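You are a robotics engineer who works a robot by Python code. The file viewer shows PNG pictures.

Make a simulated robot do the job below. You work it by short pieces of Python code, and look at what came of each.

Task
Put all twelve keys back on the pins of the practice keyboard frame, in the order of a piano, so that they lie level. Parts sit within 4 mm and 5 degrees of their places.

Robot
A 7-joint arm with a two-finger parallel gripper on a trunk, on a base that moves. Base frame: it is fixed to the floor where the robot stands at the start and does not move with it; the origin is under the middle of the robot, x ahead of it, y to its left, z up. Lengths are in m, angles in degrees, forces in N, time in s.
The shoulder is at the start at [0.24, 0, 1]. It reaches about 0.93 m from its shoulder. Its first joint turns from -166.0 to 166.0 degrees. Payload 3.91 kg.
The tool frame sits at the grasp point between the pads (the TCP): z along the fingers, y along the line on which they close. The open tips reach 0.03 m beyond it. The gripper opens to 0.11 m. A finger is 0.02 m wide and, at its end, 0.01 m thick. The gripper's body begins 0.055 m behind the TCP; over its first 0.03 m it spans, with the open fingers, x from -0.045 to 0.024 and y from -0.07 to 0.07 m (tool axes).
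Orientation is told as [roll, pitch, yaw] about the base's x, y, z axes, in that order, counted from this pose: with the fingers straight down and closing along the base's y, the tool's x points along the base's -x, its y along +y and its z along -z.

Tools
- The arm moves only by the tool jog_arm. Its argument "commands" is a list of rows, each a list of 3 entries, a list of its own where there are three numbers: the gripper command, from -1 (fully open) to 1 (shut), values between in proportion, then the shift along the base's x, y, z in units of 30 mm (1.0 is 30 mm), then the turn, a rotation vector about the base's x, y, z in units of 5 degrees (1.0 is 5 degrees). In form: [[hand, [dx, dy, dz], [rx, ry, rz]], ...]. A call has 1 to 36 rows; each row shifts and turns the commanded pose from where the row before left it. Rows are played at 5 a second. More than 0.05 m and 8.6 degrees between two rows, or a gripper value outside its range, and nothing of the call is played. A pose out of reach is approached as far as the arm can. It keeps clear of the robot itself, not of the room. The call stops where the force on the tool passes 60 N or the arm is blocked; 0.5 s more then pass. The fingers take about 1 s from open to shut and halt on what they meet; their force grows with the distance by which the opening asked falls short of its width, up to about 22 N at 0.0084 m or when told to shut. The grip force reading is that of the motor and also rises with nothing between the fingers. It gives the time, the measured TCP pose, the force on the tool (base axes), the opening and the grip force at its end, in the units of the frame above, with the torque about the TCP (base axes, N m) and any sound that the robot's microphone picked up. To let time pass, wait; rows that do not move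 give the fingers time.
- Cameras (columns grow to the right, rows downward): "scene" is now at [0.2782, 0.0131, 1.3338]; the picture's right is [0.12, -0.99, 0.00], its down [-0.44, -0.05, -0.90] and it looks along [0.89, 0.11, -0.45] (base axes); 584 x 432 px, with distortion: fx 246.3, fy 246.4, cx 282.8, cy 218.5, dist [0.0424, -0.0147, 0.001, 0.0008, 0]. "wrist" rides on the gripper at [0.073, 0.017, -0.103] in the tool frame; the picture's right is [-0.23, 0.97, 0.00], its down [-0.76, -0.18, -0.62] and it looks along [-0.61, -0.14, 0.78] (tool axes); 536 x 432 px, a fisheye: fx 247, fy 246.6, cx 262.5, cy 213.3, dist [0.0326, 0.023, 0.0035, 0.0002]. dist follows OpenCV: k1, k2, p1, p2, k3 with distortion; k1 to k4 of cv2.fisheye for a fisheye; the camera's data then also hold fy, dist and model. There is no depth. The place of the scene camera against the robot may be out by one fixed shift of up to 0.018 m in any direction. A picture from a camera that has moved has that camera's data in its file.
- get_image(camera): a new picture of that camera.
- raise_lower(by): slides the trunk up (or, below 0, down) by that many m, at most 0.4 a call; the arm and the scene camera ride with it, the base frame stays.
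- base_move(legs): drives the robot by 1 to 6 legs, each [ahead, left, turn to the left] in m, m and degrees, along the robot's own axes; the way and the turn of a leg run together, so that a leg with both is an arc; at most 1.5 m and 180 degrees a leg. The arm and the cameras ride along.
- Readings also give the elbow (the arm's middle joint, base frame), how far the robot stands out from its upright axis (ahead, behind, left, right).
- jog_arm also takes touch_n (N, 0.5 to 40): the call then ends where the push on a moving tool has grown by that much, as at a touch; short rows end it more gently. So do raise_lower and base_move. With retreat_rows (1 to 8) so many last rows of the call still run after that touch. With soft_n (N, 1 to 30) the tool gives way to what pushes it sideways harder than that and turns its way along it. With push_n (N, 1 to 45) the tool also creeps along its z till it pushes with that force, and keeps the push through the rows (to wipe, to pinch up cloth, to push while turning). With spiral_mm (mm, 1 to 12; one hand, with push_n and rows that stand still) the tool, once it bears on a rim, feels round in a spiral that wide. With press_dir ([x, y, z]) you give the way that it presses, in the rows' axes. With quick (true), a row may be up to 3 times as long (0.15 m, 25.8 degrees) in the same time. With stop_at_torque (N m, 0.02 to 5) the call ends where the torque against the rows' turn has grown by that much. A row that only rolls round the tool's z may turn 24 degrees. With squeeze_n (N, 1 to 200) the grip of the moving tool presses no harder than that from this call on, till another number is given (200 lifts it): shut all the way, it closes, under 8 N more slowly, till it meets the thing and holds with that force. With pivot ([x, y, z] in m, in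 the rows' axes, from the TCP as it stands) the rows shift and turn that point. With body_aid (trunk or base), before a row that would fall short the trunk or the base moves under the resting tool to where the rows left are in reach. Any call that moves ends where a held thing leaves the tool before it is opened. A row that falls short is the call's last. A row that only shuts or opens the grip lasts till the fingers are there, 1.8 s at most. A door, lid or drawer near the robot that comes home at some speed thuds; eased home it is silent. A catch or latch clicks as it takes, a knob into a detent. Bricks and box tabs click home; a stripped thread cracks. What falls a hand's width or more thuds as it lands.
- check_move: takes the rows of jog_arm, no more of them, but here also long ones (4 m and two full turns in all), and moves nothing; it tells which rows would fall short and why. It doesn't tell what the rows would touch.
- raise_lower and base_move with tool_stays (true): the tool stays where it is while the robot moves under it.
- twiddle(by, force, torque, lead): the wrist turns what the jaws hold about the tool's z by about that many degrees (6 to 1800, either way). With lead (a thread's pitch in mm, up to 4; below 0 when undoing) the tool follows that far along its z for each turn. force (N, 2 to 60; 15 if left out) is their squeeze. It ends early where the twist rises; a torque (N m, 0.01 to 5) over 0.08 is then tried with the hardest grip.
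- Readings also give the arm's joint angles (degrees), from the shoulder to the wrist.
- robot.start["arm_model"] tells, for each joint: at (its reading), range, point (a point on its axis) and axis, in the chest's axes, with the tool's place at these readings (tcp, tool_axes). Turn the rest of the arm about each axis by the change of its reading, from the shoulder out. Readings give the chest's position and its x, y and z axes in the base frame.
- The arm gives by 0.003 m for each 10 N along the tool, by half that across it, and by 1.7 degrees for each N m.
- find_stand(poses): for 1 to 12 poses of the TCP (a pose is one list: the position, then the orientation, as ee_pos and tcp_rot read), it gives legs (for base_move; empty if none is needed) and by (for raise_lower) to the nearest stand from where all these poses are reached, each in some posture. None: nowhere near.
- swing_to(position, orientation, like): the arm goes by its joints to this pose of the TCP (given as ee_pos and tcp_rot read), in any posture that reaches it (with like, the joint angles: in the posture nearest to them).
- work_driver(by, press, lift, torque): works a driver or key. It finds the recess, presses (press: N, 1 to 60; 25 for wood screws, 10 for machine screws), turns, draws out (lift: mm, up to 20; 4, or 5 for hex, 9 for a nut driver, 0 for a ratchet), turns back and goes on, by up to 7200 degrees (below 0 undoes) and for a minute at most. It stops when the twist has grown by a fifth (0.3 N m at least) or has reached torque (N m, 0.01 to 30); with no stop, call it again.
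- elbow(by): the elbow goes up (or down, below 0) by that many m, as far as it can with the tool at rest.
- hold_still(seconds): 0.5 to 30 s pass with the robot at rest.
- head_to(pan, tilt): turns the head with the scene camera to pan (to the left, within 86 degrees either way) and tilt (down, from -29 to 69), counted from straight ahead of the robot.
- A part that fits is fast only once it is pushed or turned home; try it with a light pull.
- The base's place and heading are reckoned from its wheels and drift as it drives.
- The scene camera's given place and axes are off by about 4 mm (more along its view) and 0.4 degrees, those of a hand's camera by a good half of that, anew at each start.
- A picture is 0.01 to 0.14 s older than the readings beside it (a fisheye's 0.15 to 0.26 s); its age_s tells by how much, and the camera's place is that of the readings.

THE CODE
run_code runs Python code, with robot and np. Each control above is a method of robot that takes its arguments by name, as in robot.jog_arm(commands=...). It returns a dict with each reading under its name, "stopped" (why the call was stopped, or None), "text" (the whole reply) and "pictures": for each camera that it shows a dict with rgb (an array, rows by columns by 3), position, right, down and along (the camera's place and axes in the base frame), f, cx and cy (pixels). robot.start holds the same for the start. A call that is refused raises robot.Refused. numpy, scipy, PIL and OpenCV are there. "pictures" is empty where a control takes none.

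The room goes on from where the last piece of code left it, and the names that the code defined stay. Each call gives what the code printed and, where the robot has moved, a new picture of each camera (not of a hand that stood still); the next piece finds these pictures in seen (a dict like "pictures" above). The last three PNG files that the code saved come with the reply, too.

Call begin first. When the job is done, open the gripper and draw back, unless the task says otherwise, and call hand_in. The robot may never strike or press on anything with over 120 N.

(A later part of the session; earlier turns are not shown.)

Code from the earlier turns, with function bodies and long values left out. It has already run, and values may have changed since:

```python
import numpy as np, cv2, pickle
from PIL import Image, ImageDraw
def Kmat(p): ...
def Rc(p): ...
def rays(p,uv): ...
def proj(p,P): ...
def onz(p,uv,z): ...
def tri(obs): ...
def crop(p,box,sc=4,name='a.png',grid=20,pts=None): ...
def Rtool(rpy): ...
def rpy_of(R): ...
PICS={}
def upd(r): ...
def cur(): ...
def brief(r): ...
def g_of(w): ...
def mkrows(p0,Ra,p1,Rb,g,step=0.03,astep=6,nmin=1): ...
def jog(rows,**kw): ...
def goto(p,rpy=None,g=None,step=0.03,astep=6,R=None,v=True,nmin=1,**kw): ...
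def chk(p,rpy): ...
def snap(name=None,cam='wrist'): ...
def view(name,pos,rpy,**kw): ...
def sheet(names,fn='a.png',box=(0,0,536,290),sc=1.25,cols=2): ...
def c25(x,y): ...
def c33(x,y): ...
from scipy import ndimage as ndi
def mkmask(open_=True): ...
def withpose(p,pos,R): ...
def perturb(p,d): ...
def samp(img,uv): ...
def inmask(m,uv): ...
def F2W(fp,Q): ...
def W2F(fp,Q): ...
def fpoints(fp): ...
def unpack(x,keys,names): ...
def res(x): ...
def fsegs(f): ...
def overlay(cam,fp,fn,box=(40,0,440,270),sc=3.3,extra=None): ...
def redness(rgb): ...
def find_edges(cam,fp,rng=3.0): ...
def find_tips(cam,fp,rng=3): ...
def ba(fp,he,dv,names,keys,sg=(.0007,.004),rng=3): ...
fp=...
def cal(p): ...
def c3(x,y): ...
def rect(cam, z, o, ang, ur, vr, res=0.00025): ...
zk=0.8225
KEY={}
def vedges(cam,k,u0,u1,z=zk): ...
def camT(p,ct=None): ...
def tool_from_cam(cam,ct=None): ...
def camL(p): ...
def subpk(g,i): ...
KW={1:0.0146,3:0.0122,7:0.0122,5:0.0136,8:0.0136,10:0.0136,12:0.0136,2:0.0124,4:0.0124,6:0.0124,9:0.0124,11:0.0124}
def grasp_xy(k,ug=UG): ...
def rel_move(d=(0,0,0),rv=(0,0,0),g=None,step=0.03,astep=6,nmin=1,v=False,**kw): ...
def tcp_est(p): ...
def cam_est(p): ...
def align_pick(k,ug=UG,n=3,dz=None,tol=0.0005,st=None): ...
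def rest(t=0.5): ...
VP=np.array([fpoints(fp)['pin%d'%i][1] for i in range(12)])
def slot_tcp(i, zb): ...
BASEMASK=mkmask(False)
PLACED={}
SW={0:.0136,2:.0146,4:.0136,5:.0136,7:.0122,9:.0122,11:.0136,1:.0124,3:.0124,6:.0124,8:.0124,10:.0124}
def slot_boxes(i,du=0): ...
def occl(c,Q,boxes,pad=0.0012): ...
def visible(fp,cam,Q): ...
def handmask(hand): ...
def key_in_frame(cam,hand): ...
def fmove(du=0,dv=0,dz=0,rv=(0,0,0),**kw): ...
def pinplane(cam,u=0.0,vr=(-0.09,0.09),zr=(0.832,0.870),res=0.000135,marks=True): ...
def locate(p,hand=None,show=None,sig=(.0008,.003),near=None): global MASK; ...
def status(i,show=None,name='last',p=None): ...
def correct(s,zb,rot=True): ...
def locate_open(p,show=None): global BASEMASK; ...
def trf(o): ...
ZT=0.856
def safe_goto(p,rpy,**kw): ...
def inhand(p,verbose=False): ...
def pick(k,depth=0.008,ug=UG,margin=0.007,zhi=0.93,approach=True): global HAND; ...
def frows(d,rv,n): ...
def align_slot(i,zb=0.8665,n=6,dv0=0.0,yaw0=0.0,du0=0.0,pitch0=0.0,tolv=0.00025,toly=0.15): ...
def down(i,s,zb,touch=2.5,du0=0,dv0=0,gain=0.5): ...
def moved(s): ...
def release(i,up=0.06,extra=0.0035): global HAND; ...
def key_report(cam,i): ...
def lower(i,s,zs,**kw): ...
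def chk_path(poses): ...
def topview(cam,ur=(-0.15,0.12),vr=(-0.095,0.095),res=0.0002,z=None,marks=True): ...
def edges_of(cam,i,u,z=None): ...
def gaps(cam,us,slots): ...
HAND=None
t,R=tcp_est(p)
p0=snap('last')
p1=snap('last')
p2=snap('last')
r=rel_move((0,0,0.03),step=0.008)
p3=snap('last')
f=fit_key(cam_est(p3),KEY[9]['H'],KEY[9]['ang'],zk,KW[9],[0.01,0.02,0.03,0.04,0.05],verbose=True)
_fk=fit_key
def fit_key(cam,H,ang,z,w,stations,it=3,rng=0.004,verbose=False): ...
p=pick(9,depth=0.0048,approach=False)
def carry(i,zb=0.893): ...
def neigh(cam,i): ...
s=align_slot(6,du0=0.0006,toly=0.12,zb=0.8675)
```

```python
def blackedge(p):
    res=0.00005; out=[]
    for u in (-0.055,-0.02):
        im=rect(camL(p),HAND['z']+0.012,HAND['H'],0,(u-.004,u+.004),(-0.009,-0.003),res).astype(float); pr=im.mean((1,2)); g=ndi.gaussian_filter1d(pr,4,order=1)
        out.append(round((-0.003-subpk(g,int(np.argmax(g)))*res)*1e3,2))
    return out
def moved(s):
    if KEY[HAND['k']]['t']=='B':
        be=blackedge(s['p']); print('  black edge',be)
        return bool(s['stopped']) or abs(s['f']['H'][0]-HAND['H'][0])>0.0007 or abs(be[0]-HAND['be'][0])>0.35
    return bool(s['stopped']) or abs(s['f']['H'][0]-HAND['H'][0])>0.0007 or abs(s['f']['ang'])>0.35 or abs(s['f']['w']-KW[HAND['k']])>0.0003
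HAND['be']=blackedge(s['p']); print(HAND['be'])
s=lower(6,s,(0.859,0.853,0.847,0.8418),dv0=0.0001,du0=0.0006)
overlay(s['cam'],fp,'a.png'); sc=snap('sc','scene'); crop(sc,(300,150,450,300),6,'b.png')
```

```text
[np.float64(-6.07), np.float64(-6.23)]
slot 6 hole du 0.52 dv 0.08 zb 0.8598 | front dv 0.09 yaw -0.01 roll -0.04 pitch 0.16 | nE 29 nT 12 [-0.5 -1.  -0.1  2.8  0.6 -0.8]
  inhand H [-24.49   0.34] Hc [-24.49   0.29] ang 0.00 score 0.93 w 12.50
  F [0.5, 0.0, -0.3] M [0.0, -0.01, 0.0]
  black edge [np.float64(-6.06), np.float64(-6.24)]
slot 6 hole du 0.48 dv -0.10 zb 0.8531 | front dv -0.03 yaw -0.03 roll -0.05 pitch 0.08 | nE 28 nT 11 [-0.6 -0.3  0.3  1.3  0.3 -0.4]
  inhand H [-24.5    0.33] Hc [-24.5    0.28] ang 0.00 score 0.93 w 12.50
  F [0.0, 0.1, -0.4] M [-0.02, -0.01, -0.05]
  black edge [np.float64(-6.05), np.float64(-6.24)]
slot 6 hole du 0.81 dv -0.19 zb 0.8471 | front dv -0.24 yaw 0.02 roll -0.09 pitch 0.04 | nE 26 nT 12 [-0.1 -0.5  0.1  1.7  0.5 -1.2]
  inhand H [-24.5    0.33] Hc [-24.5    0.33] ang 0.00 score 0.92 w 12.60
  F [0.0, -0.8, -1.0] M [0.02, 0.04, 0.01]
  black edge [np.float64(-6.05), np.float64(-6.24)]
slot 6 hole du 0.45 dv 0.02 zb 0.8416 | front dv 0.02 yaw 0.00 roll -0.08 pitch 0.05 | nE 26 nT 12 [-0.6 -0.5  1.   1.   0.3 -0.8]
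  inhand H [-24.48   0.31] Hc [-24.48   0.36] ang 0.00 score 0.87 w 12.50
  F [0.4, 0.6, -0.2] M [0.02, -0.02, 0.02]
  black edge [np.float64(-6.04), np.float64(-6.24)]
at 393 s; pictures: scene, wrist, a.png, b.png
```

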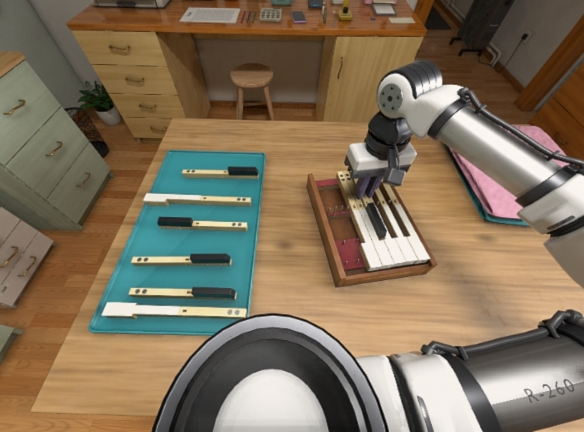

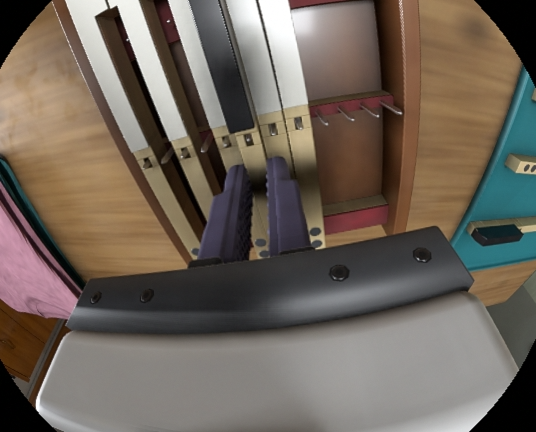

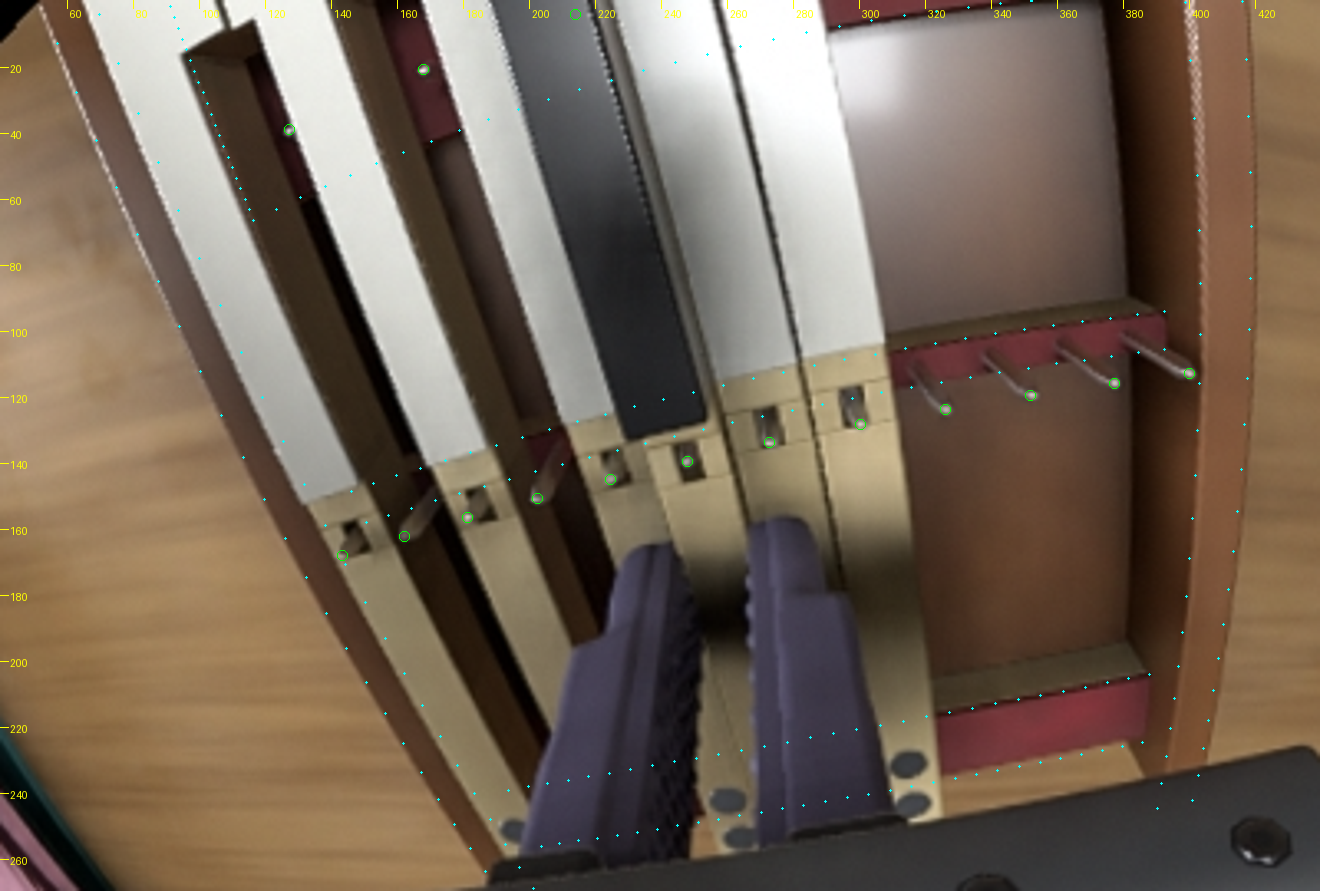

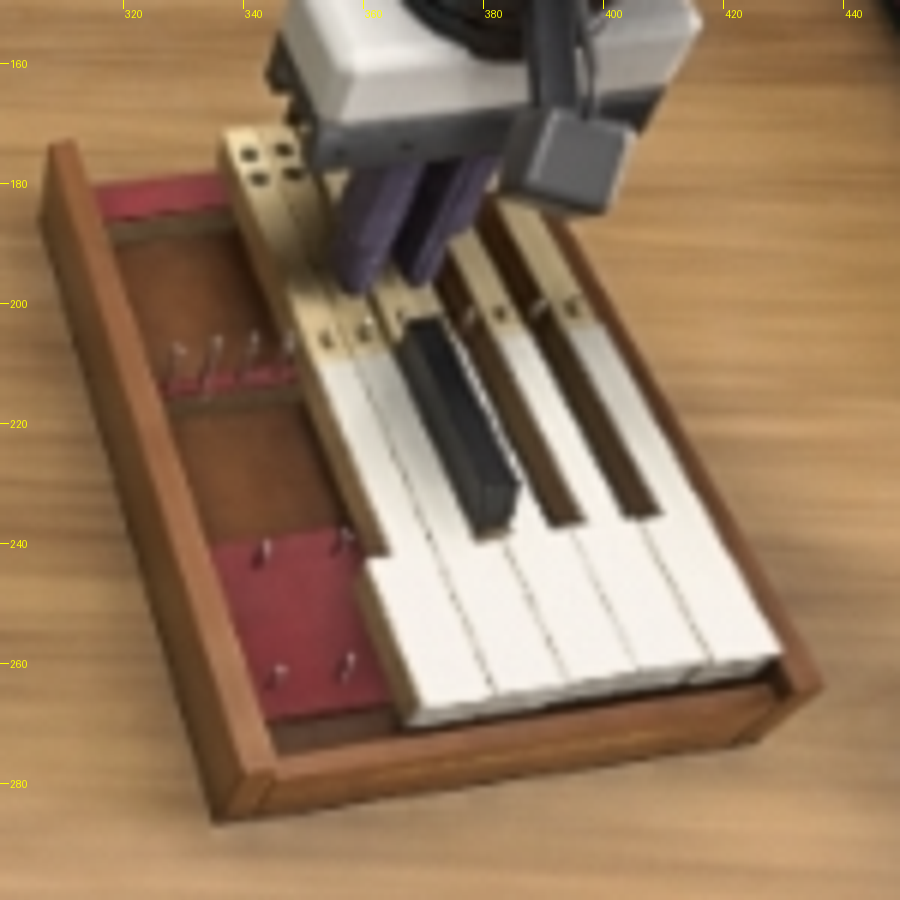

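```python
p,cam=release(6); key_report(cam,6).save('a.png')
p=pick(11,depth=0.0048); crop(p,(150,0,400,270),3,'b.png')
```

```text
align 11 d [  1.28  -0.62 -12.54] rv [-0.22 -0.09 -0.05] score 0.89 w 12.5 z 0.8725
align 11 d [-0.26 -0.22  0.25] rv [ 0.39 -0.07 -0.11] score 0.9 w 12.4 z 0.8598
align 11 d [-0.22 -0.03  0.11] rv [-0.23 -0.1   0.36] score 0.89 w 12.5 z 0.8599
align 11 d [ 1.07 -0.   -0.14] rv [-0.16  0.35 -0.11] score 0.89 w 12.4 z 0.8601
at depth 4.5 [ 0.05  0.28 88.95]
width 0.0113 22.0 zin -0.0256
  inhand H [-23.99   0.4 ] Hc [-23.99   0.35] ang 0.00 score 0.88 w 12.60
t 416.1 pos [1.1721, 0.1012, 0.9386] rot [0.0, 0.2, 89.0] F [0.4, -0.2, -0.4] M [0.02, -0.02, 0.01] w 0.0113 ff 21.8 | stop: None
    q [30.2, 101.9, -79.6, 95.4, 102.9, -99.3, -21.7] elb [1.005, -0.2105, 1.0779] chest [0.583, -0.0643, 0.9984] []
  inhand H [-23.94   0.39] Hc [-23.94   0.49] ang 0.00 score 0.91 w 12.60
at 416 s; pictures: scene, wrist, a.png, b.png
```

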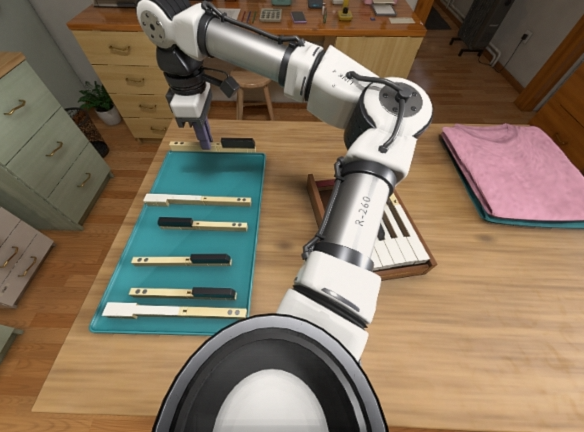

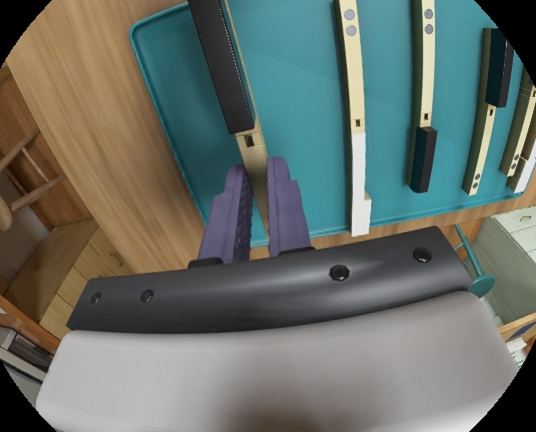

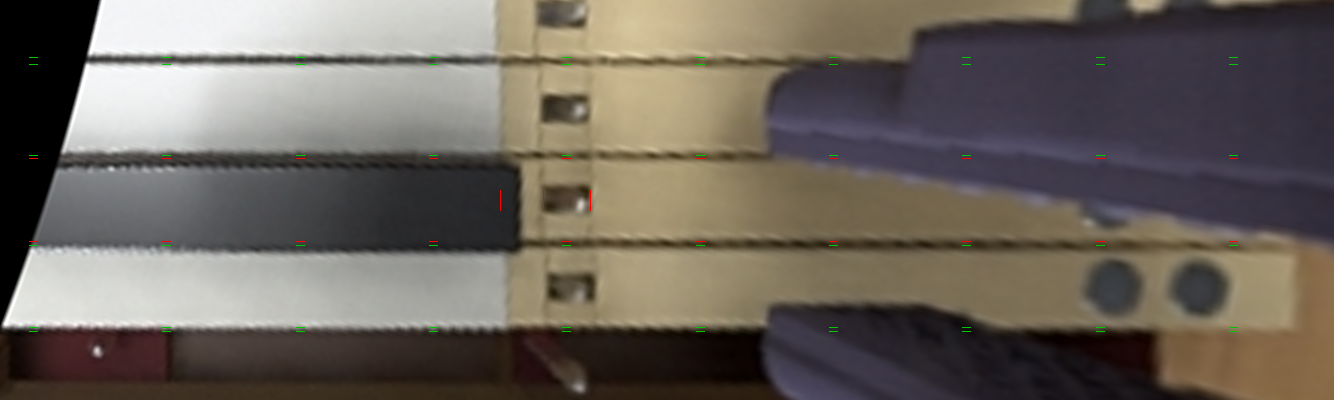

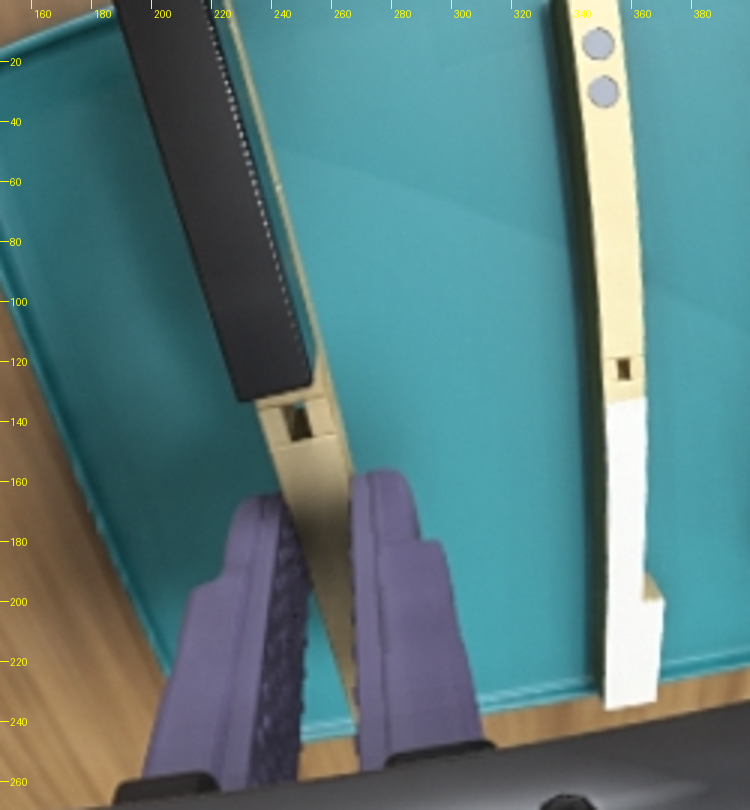

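```python
def put_black(i,dv0=0,du0=0.0006,yaw0=0):
    carry(i); s=align_slot(i,du0=du0,dv0=dv0,yaw0=yaw0,toly=0.13,zb=0.8675,n=8)
    neigh(s['cam'],i)
    if abs(s['dv']-dv0)>0.0004 or abs(s['yaw']-yaw0)>0.2: s['bad']=True; print('not aligned'); return s
    HAND['be']=blackedge(s['p']); print(HAND['be'])
    zend=0.836+(HAND['z']+0.030)+0.0012
    s=lower(i,s,(0.859,0.853,0.847,zend),dv0=dv0,du0=du0)
    overlay(s['cam'],fp,'a.png'); sc=snap('sc','scene'); crop(sc,(300,150,450,300),6,'b.png')
    return s
s=put_black(8,dv0=-0.0001,du0=0.0009,yaw0=-0.07)
```

```text
inhand H [-23.95   0.27] Hc [-23.95   0.22] ang 0.00 score 0.92 w 12.50
  inhand H [-24.1    0.33] Hc [-24.1    0.23] ang 0.00 score 0.92 w 12.40
  zin -0.0251
slot 8 hole du 0.08 dv 0.05 zb 0.8801 | front dv 0.29 yaw -0.12 roll 0.29 pitch -0.12 | nE 22 nT 9 [ 0.2 -0.8  0.3  2.9  0.1  0.7]
slot 8 hole du 0.89 dv -0.26 zb 0.8677 | front dv -0.03 yaw -0.11 roll 0.20 pitch -0.20 | nE 20 nT 10 [-0.5 -0.5 -0.   1.6 -1.5 -0.2]
aligned True {'pin6': [-0.17, 0.0], 'pin7': [-0.06, -0.14], 'pin10': [0.02, 0.09]}
  u -0.065 [7: L -0.10 R 0.15] [9: L -1.60 R 0.30]
  u -0.04 [7: L -0.20 R -0.05] [9: L 1.25 R 0.10]
  u -0.015 [7: L -0.30 R -0.10] [9: L -1.70 R -0.00]
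  u 0.008 [7: L -0.55 R -0.10] [9: L -0.65 R 0.15]
  u 0.07 [7: L 0.05 R -0.85] [9: L 1.75 R 1.00]
  u 0.1 [7: L -0.25 R -1.30] [9: L 1.75 R -0.40]
[np.float64(-6.02), np.float64(-6.27)]
slot 8 hole du 0.88 dv -0.49 zb 0.8583 | front dv -0.37 yaw -0.06 roll 0.21 pitch -0.19 | nE 21 nT 9 [ 0.3 -0.5  0.   1.6 -0.2 -0.6]
  inhand H [-24.11   0.33] Hc [-24.11   0.28] ang 0.00 score 0.92 w 12.50
  F [0.7, -0.8, -0.1] M [0.0, 0.01, 0.0]
  black edge [np.float64(-6.03), np.float64(-6.26)]
slot 8 hole du 0.94 dv -0.16 zb 0.8525 | front dv 0.02 yaw -0.09 roll 0.22 pitch -0.17 | nE 21 nT 11 [-0.3 -0.1 -0.5  1.7 -1.  -0.1]
  inhand H [-24.11   0.33] Hc [-24.11   0.28] ang 0.00 score 0.92 w 12.50
  F [0.4, 0.2, -0.2] M [0.03, 0.01, 0.02]
  black edge [np.float64(-6.0), np.float64(-6.26)]
slot 8 hole du 0.54 dv -0.15 zb 0.8481 | front dv 0.05 yaw -0.10 roll 0.15 pitch -0.22 | nE 19 nT 11 [ 0.3 -0.2  1.   0.5 -0.3 -0.2]
  inhand H [-24.11   0.34] Hc [-24.11   0.29] ang 0.00 score 0.92 w 12.50
  F [1.3, 0.8, -0.7] M [-0.04, -0.04, 0.06]
  black edge [np.float64(-6.04), np.float64(-6.25)]
slot 8 hole du 0.54 dv -0.29 zb 0.8412 | front dv -0.16 yaw -0.06 roll 0.18 pitch -0.23 | nE 20 nT 11 [-0.2 -0.1 -0.4  0.8 -0.  -0.2]
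  inhand H [-24.1   0.3] Hc [-24.1   0.3] ang 0.00 score 0.87 w 12.60
  F [0.4, -0.1, 0.0] M [0.01, 0.02, 0.0]
  black edge [np.float64(-6.0), np.float64(-6.25)]
at 433 s; pictures: scene, wrist, a.png, b.png
```

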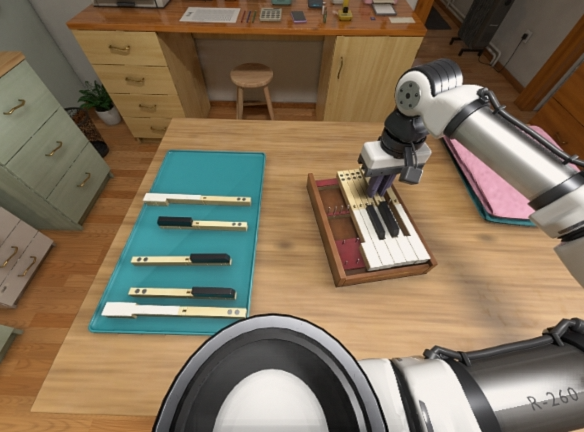

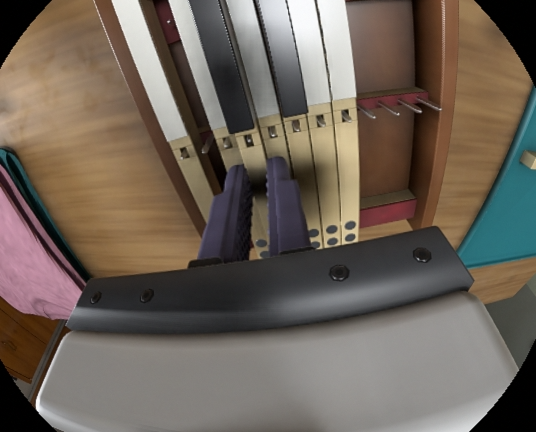

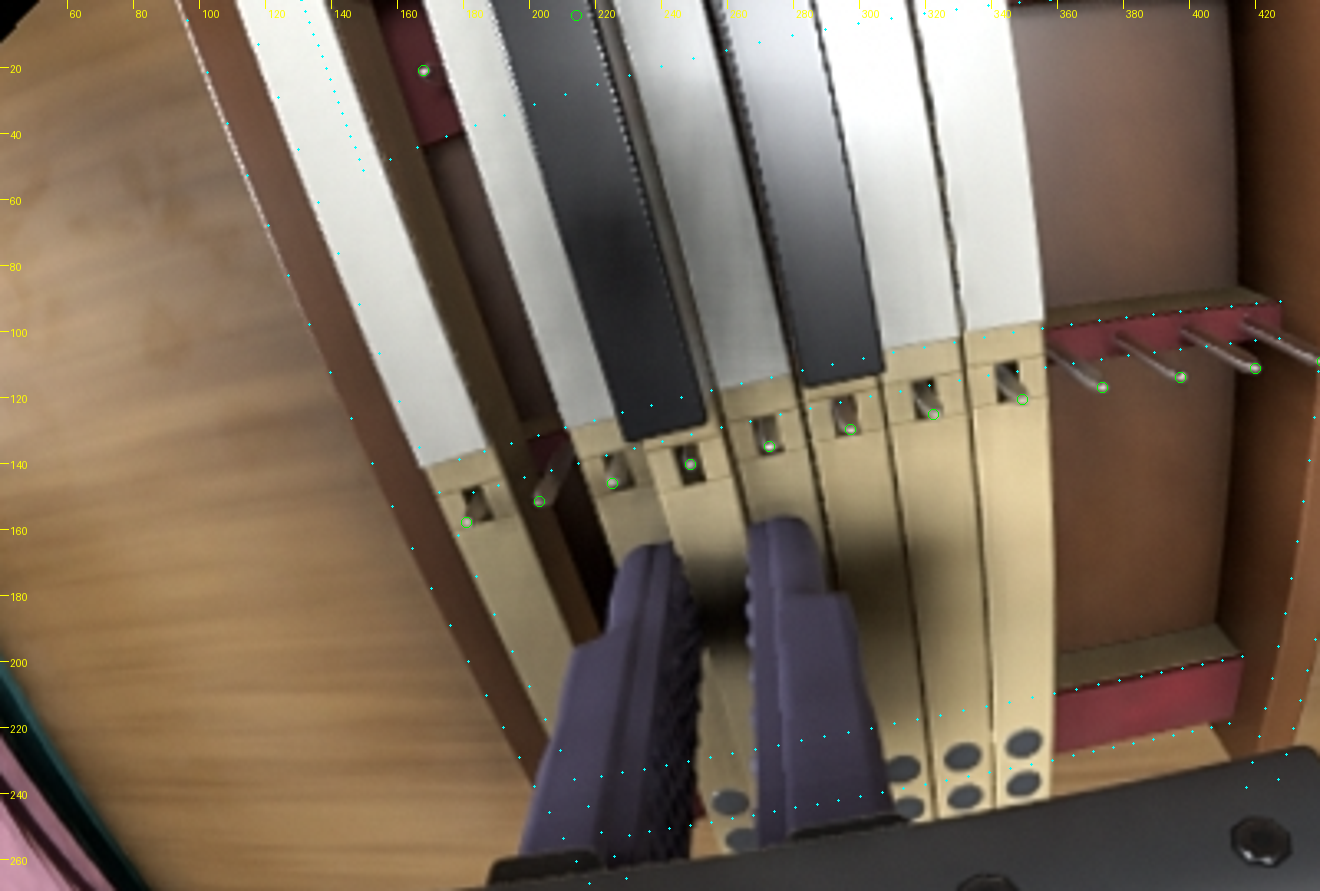

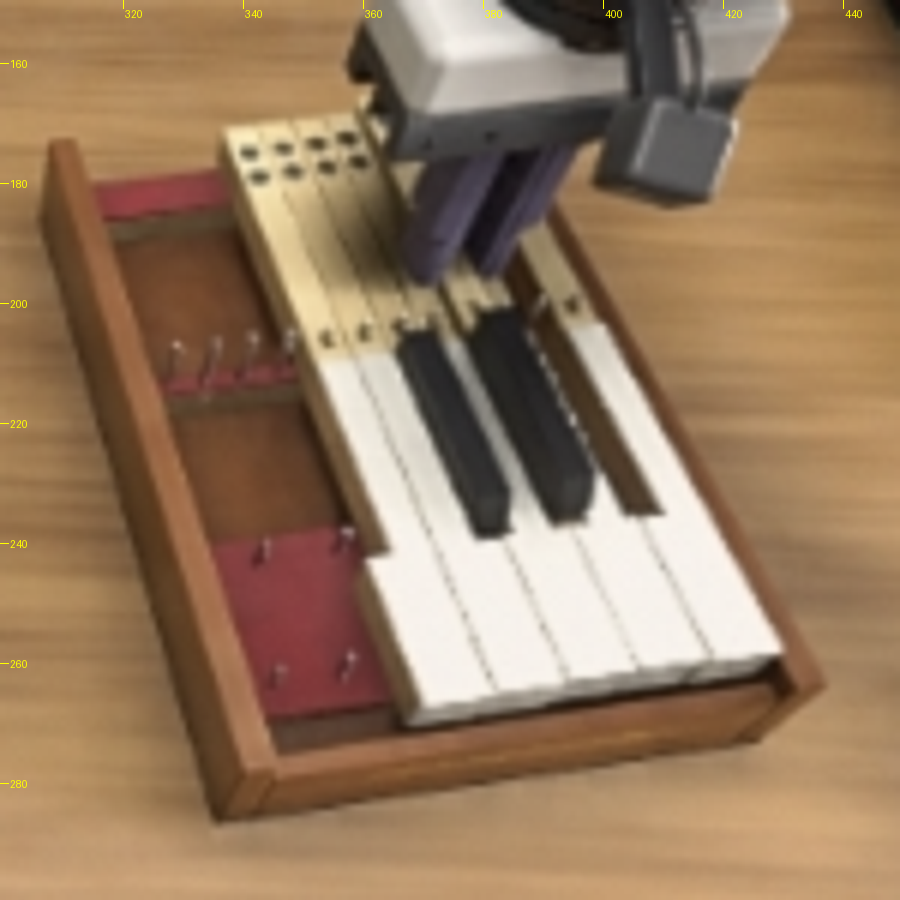

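```python
p,cam=release(8); key_report(cam,8).save('a.png')
p=pick(4,depth=0.0048); crop(p,(150,0,400,270),3,'b.png')
```

```text
align 4 d [ -1.53  -2.21 -12.96] rv [-0.13  0.22  0.15] score 0.9 w 12.4 z 0.873
align 4 d [ 0.41 -0.01 -0.54] rv [-0.14 -0.21 -0.25] score 0.89 w 12.5 z 0.8605
at depth 5.5 [ 0.17 -0.17 90.05]
width 0.0112 22.1 zin -0.0246
  inhand H [-23.97   0.52] Hc [-23.97   0.57] ang 0.00 score 0.90 w 12.50
t 453.7 pos [0.9229, 0.1456, 0.9377] rot [0.2, -0.2, 90.0] F [-0.4, 0.1, -0.2] M [0.0, 0.02, 0.03] w 0.0112 ff 21.9 | stop: None
    q [31.5, 109.3, -71.2, 133.6, 116.8, -89.4, 14.9] elb [0.9869, -0.2112, 1.1281] chest [0.5833, -0.0648, 0.9995] []
  inhand H [-23.93   0.5 ] Hc [-23.93   0.55] ang 0.00 score 0.91 w 12.30
at 454 s; pictures: scene, wrist, a.png, b.png
```

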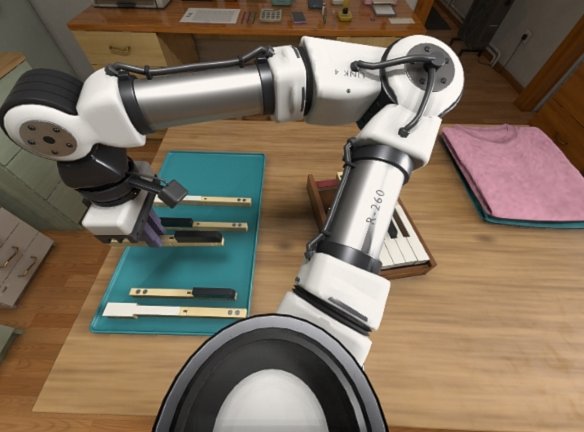

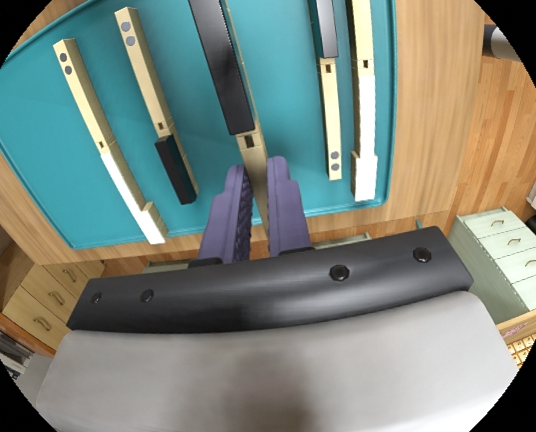

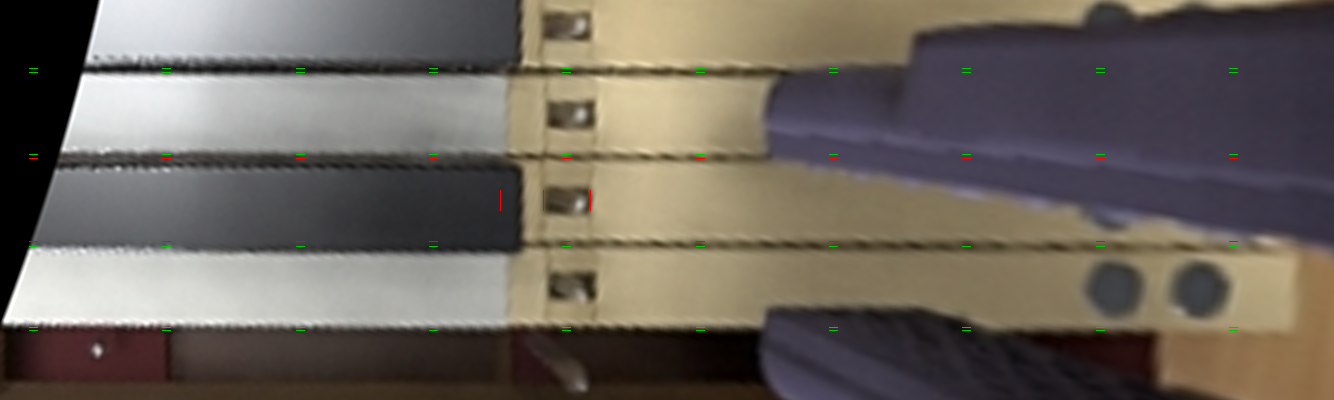

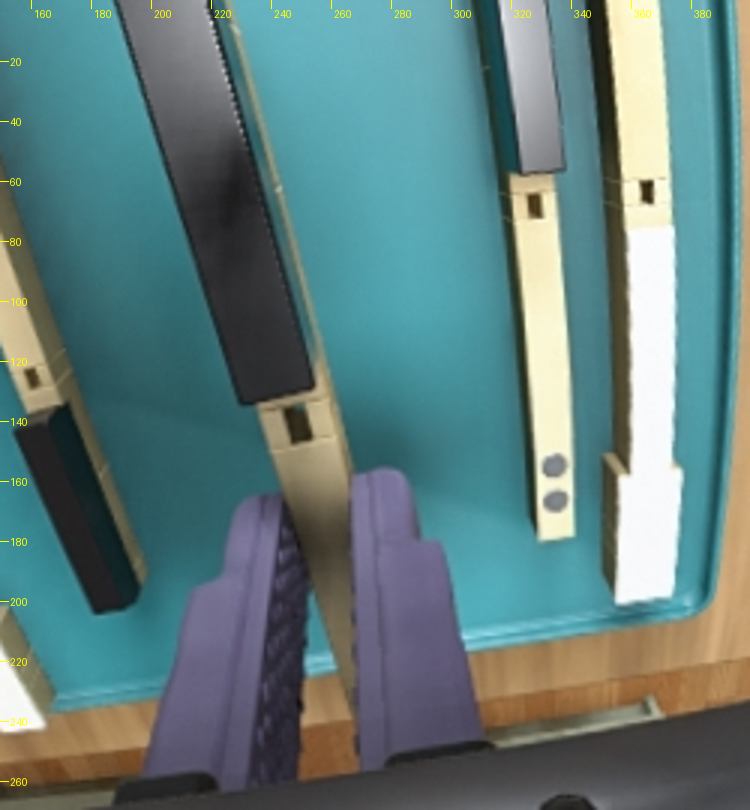

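```python
s=put_black(10,dv0=-0.0001,du0=0.0008,yaw0=-0.05)
```

```text
inhand H [-23.87   0.41] Hc [-23.87   0.31] ang 0.00 score 0.92 w 12.40
  inhand H [-23.82   0.39] Hc [-23.82   0.29] ang 0.00 score 0.92 w 12.40
  zin -0.0247
slot 10 hole du 0.83 dv 0.25 zb 0.8792 | front dv 0.31 yaw -0.03 roll -0.01 pitch -0.18 | nE 20 nT 8 [ 0.2 -0.4 -0.4  0.8  1.6 -1.7]
slot 10 hole du 0.39 dv -0.21 zb 0.8689 | front dv -0.08 yaw -0.06 roll -0.11 pitch -0.17 | nE 20 nT 6 [-0.3 -0.5  0.8  0.5 -0.5 -1.8]
aligned True {'pin8': [0.06, 0.02], 'pin9': [-0.12, -0.2]}
  u -0.065 [9: L -0.15 R 0.15] [11: L -1.65 R -0.35]
  u -0.04 [9: L -0.25 R -0.10] [11: L 0.60 R -0.35]
  u -0.015 [9: L -0.40 R -0.15] [11: L -1.70 R -0.70]
  u 0.008 [9: L -0.75 R -0.20] [11: L -0.95 R -0.25]
  u 0.07 [9: L -0.20 R 0.65] [11: L 1.75 R 1.80]
  u 0.1 [9: L -0.15 R 1.30] [11: L 1.75 R -0.50]
[np.float64(-5.96), np.float64(-6.19)]
slot 10 hole du 0.15 dv -0.02 zb 0.8592 | front dv 0.14 yaw -0.08 roll -0.02 pitch -0.07 | nE 20 nT 7 [ 0.  -0.7 -0.3  1.7  0.1 -1. ]
  inhand H [-23.82   0.39] Hc [-23.82   0.34] ang 0.00 score 0.92 w 12.50
  F [0.6, 0.3, -0.1] M [0.01, 0.02, -0.01]
  black edge [np.float64(-6.0), np.float64(-6.2)]
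slot 10 hole du 0.79 dv 0.24 zb 0.8509 | front dv 0.25 yaw -0.00 roll 0.14 pitch -0.21 | nE 19 nT 9 [ 0.4 -0.3  0.6  0.3  3.3 -0.9]
  inhand H [-23.78   0.39] Hc [-23.78   0.39] ang 0.00 score 0.93 w 12.60
  F [0.5, -0.1, 0.1] M [-0.02, 0.02, 0.0]
  black edge [np.float64(-6.01), np.float64(-6.2)]
slot 10 hole du 0.89 dv 0.50 zb 0.8477 | front dv 0.52 yaw -0.01 roll 0.09 pitch -0.19 | nE 20 nT 7 [ 0.2 -0.3  0.2  0.5  2.  -1.5]
  inhand H [-23.83   0.4 ] Hc [-23.83   0.4 ] ang 0.00 score 0.91 w 12.60
  F [-0.4, -0.6, -1.1] M [0.01, 0.02, -0.03]
  black edge [np.float64(-6.04), np.float64(-6.21)]
slot 10 hole du 0.48 dv -0.19 zb 0.8424 | front dv 0.03 yaw -0.11 roll 0.12 pitch -0.19 | nE 20 nT 9 [ 0.4 -0.4  0.8 -0.1  2.1 -0.8]
  inhand H [-23.81   0.37] Hc [-23.81   0.37] ang 0.00 score 0.90 w 12.60
  F [-0.6, 0.7, -0.2] M [0.0, -0.03, -0.02]
  black edge [np.float64(-6.02), np.float64(-6.21)]
at 471 s; pictures: scene, wrist, a.png, b.png
```

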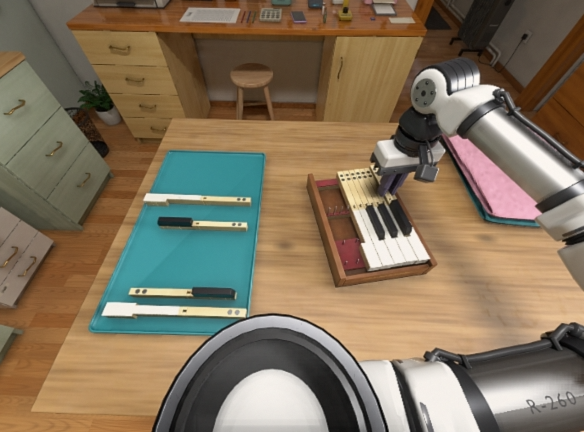

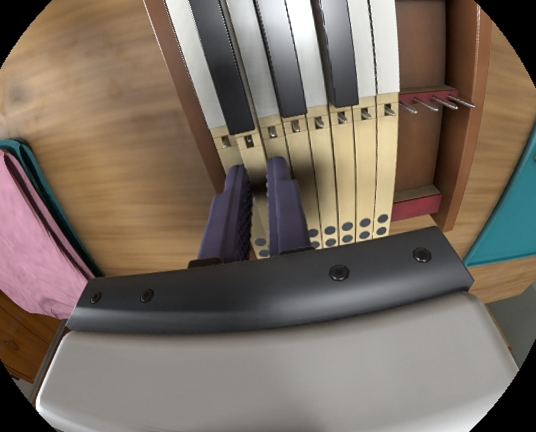

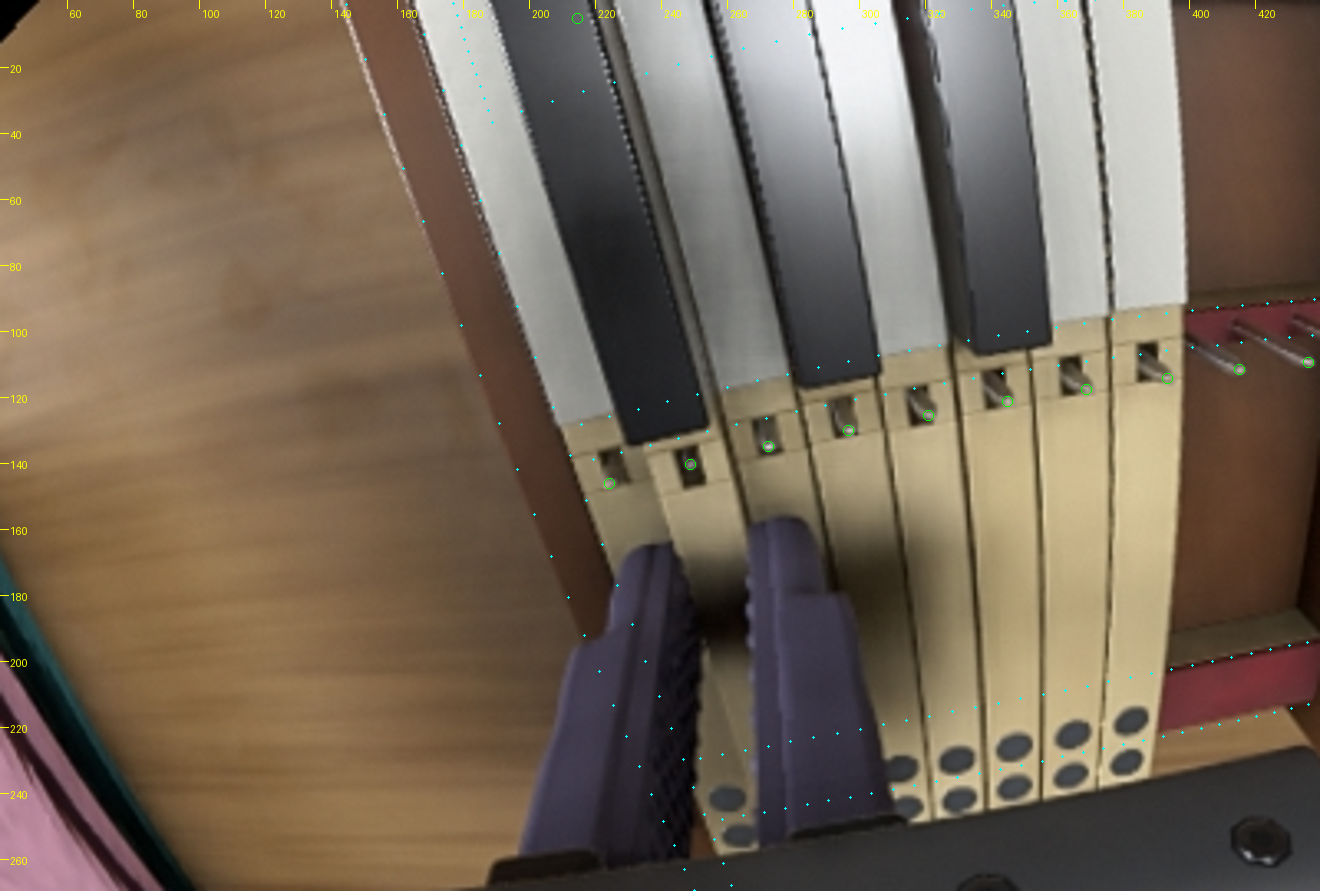

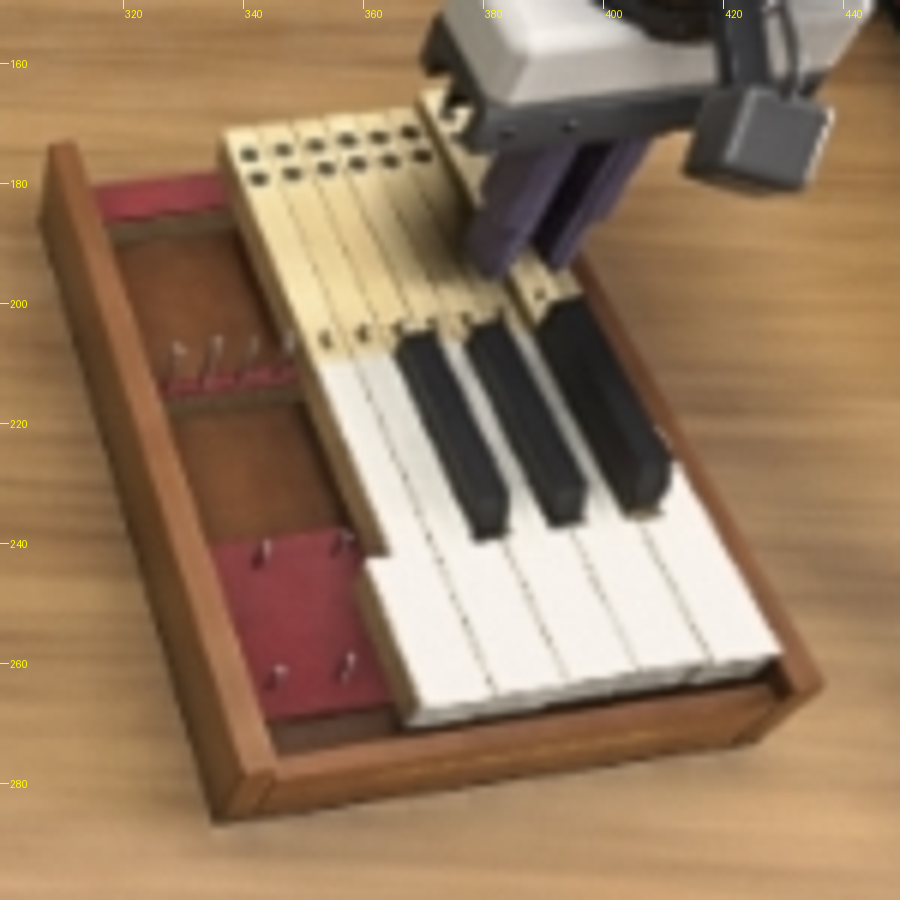

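```python
p,cam=release(10); key_report(cam,10).save('a.png')
safe_goto([1.15,-0.20,0.95],[0,0,9],g=-1)
r=upd(robot.base_move(legs=[[-0.10,0,0]])); brief(r); print(r['robot x, y, heading']); rest(1)
view('r0',[1.03,-0.215,0.93],[0,0,9]); view('r1',[1.07,-0.205,0.915],[0,0,9])
overlay(cam_est(PICS['r0']),fp,'b.png')
```

```text
t 480.0 pos [1.048, -0.2009, 0.9511] rot [0.3, 0.0, 9.1] F [0.7, 0.0, -0.5] M [-0.01, -0.03, 0.03] w 0.11 ff 0.0 | stop: None
    q [68.9, 103.7, -78.0, 101.2, 106.2, -98.6, 25.8] elb [0.7415, -0.3769, 1.0943] chest [0.4815, -0.0636, 0.9995] []
[0.3428, -0.0639, -0.2]
r0 [1.031, -0.2157, 0.9302] [0.3, 0.0, 9.1] [72.7, 101.5, -78.7, 105.1, 104.5, -97.5, 25.3] [0.7222, -0.3877, 1.0794]
r1 [1.0683, -0.2033, 0.9157] [-0.3, 0.1, 9.0] [66.4, 101.2, -81.9, 98.9, 102.3, -96.3, 24.7] [0.7521, -0.3735, 1.0753]
at 484 s; pictures: scene, wrist, a.png, b.png
```

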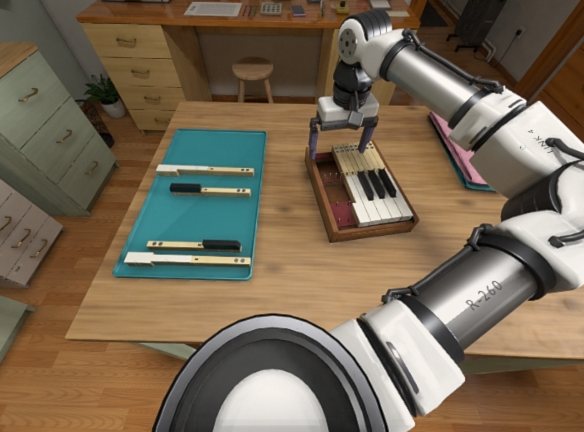

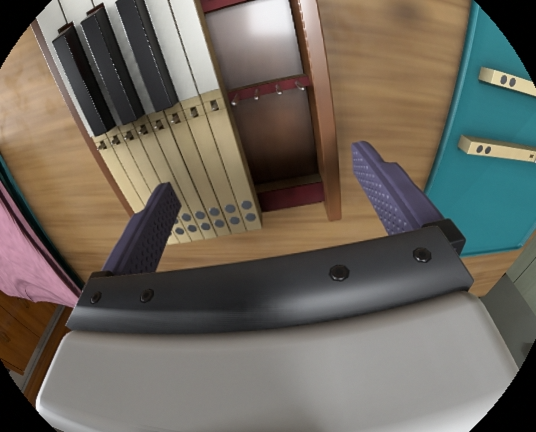

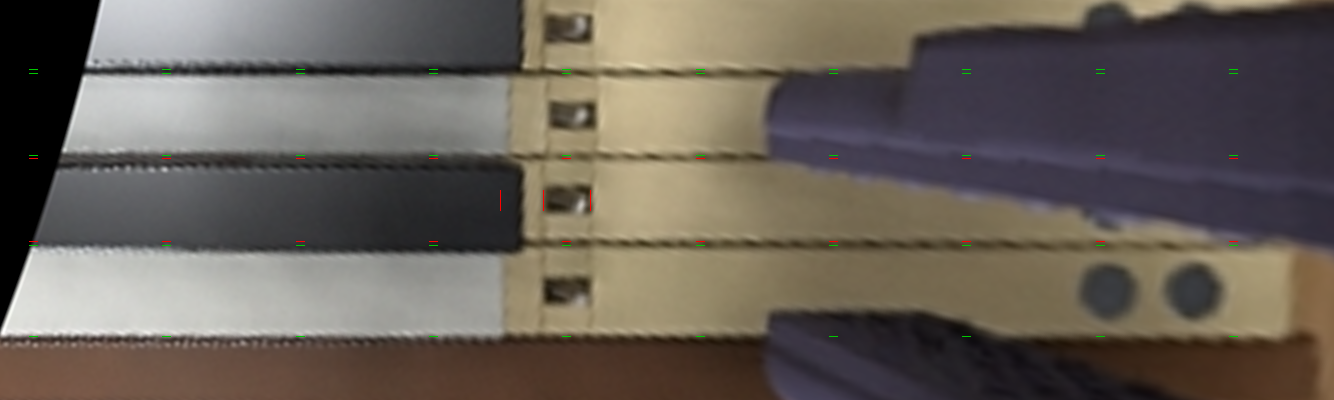

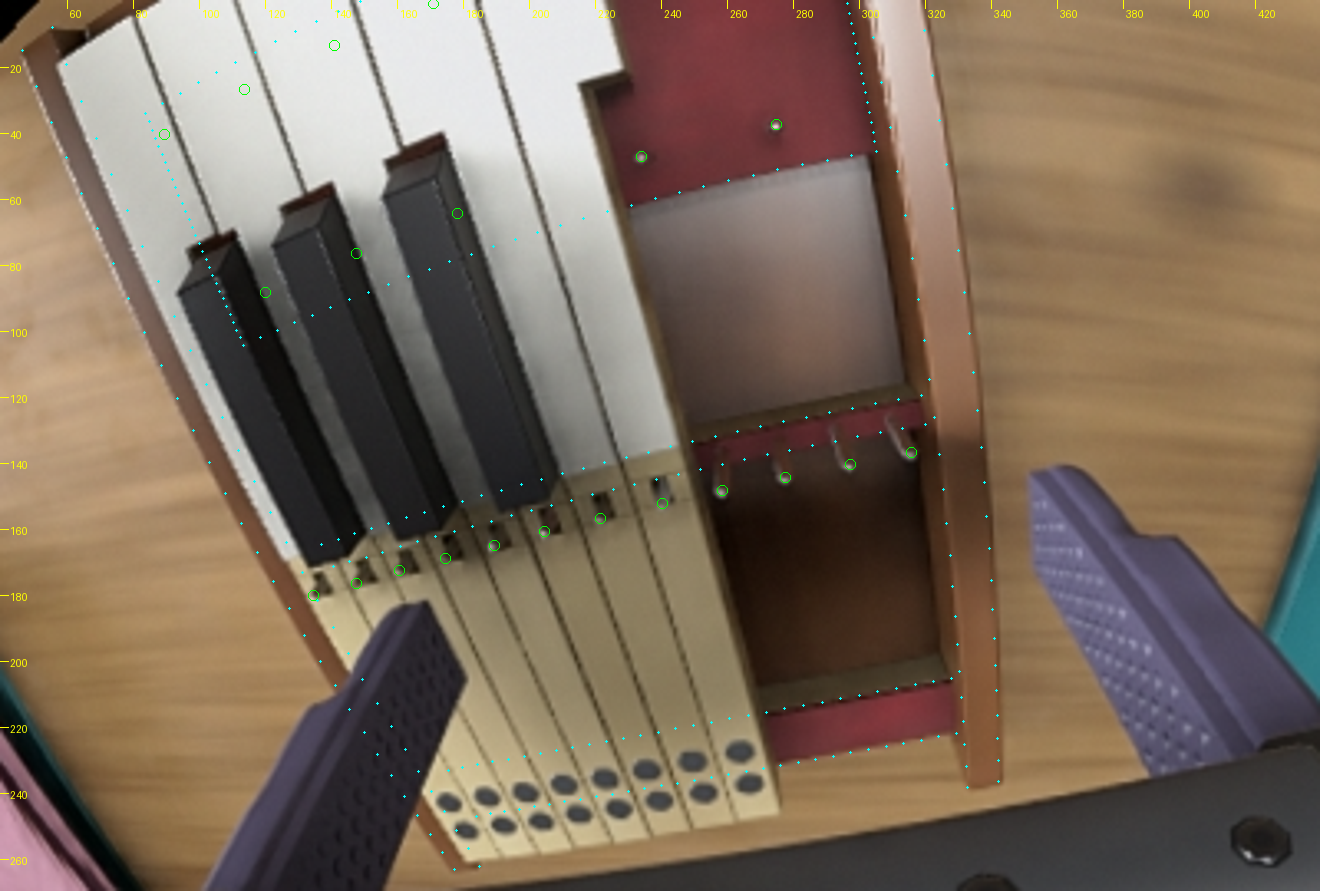

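```python
def find_lead(cam,q,mask):
    o=F2W(fp,q)[0]; ring=F2W(fp,[[q[0]+.0055*np.cos(a),q[1]+.0055*np.sin(a),q[2]] for a in np.linspace(0,6.28,12)])
    if not inmask(mask,proj(cam,ring)).all(): return None
    res=0.0002; im=rect(cam,q[2],o,fp['yaw'],(-0.008,0.0081),(-0.0081,0.008),res).astype(np.float32)[...,0]
    yy,xx=np.mgrid[-28:29,-28:29]; rr=np.hypot(xx,yy)*res; T_=np.clip((rr-0.0042)/0.0006,-.5,.5).astype(np.float32)
    m=cv2.matchTemplate(im,T_,cv2.TM_CCOEFF_NORMED); i,j=np.unravel_index(m.argmax(),m.shape)
    if m.max()<0.8 or i in(0,m.shape[0]-1) or j in(0,m.shape[1]-1): return None
    return np.array([q[0]-0.008+(subpk(m[i],j)+28)*res,q[1]+0.008-(subpk(m[:,j],i)+28)*res,q[2]])
PL0=dict(PLACED); acc={}
for n,op,sub in [('o0',1,[4,5,7,9,11]),('o1',1,[4,5,7,9,11]),('p6',0,[4,5,6,7,9,11]),('p8',0,[4,5,6,7,8,9,11]),('p10',0,list(PL0)),('r0',1,list(PL0)),('r1',1,list(PL0))]:
    PLACED={i:PL0[i] for i in sub}
    cam,info=(locate_open(PICS[n]) if op else locate(PICS[n])); mk=mkmask(True) if op else cv2.erode(BASEMASK,np.ones((9,9),np.uint8))
    row=[]
    for i in sorted(sub):
        for j,u in enumerate((0.0815,0.0945)):
            q=find_lead(cam,np.array([u,VP[i],ZT]),mk)
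            if q is not None: acc.setdefault((i,j),[]).append(q); row.append('%d.%d(%.1f,%.2f)'%(i,j,q[0]*1e3,(q[1]-VP[i])*1e3))
    print(n,info['nE'],info['nT'],info['d'],' '.join(row))
PLACED=PL0
LEADS={k:np.mean(v,0) for k,v in acc.items() if len(v)>=2}
```

```text
o0 37 13 [-0.1 -1.5 -0.   0.7  1.1  0.4] 4.0(80.8,-0.20) 5.0(81.4,0.30) 7.0(82.3,-0.35) 9.0(82.4,-0.45) 11.0(81.3,-0.28)
o1 19 12 [-0.4 -0.9  0.3  2.9  0.6  2.2] 4.0(81.0,-0.67) 4.1(93.4,-0.85) 5.0(81.2,-0.01) 5.1(94.2,0.02) 7.0(82.1,-0.62) 7.1(95.1,-0.69) 9.0(82.2,-0.45) 9.1(95.2,-0.52) 11.0(81.3,-0.05) 11.1(94.2,-0.15)
p6 29 13 [-0.2 -0.4 -0.1  4.8  1.3 -1.8] 
p8 21 12 [ 0.   0.4 -0.1  2.4 -0.  -0.3] 4.0(80.4,-0.40) 4.1(93.3,-0.42) 5.0(81.0,0.11) 5.1(93.8,0.08)
p10 20 11 [-1.2 -0.1  0.2  1.3  3.5  1. ] 4.0(80.5,-0.40) 4.1(93.4,-0.38) 5.0(81.1,0.16) 5.1(94.0,0.14) 6.0(81.4,-0.23) 6.1(94.2,-0.25) 7.0(81.9,-0.45) 7.1(94.8,-0.45)
r0 35 9 [ 0.1 -0.5  0.1  1.   2.5 -2.3] 4.0(80.6,0.06) 4.1(93.6,0.02) 5.0(81.2,0.62) 5.1(94.2,0.58) 6.0(81.5,0.25) 6.1(94.4,0.21) 7.0(82.2,0.09) 7.1(95.1,0.04) 8.0(81.8,0.14) 8.1(94.6,0.10) 9.0(82.4,0.19) 9.1(95.3,0.12) 10.0(81.7,0.12) 10.1(94.7,0.06) 11.1(94.5,0.20)
r1 24 10 [ 0.6  0.3  0.6 -1.6 -0.4  0.9] 4.0(80.9,-0.19) 4.1(93.8,-0.39) 5.0(81.5,0.31) 5.1(94.3,0.14) 6.0(81.7,-0.12) 6.1(94.6,-0.28) 7.0(82.2,-0.44) 7.1(95.2,-0.50) 8.1(94.6,-0.45)
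at 484 s; pictures: none, as the robot has not moved
```

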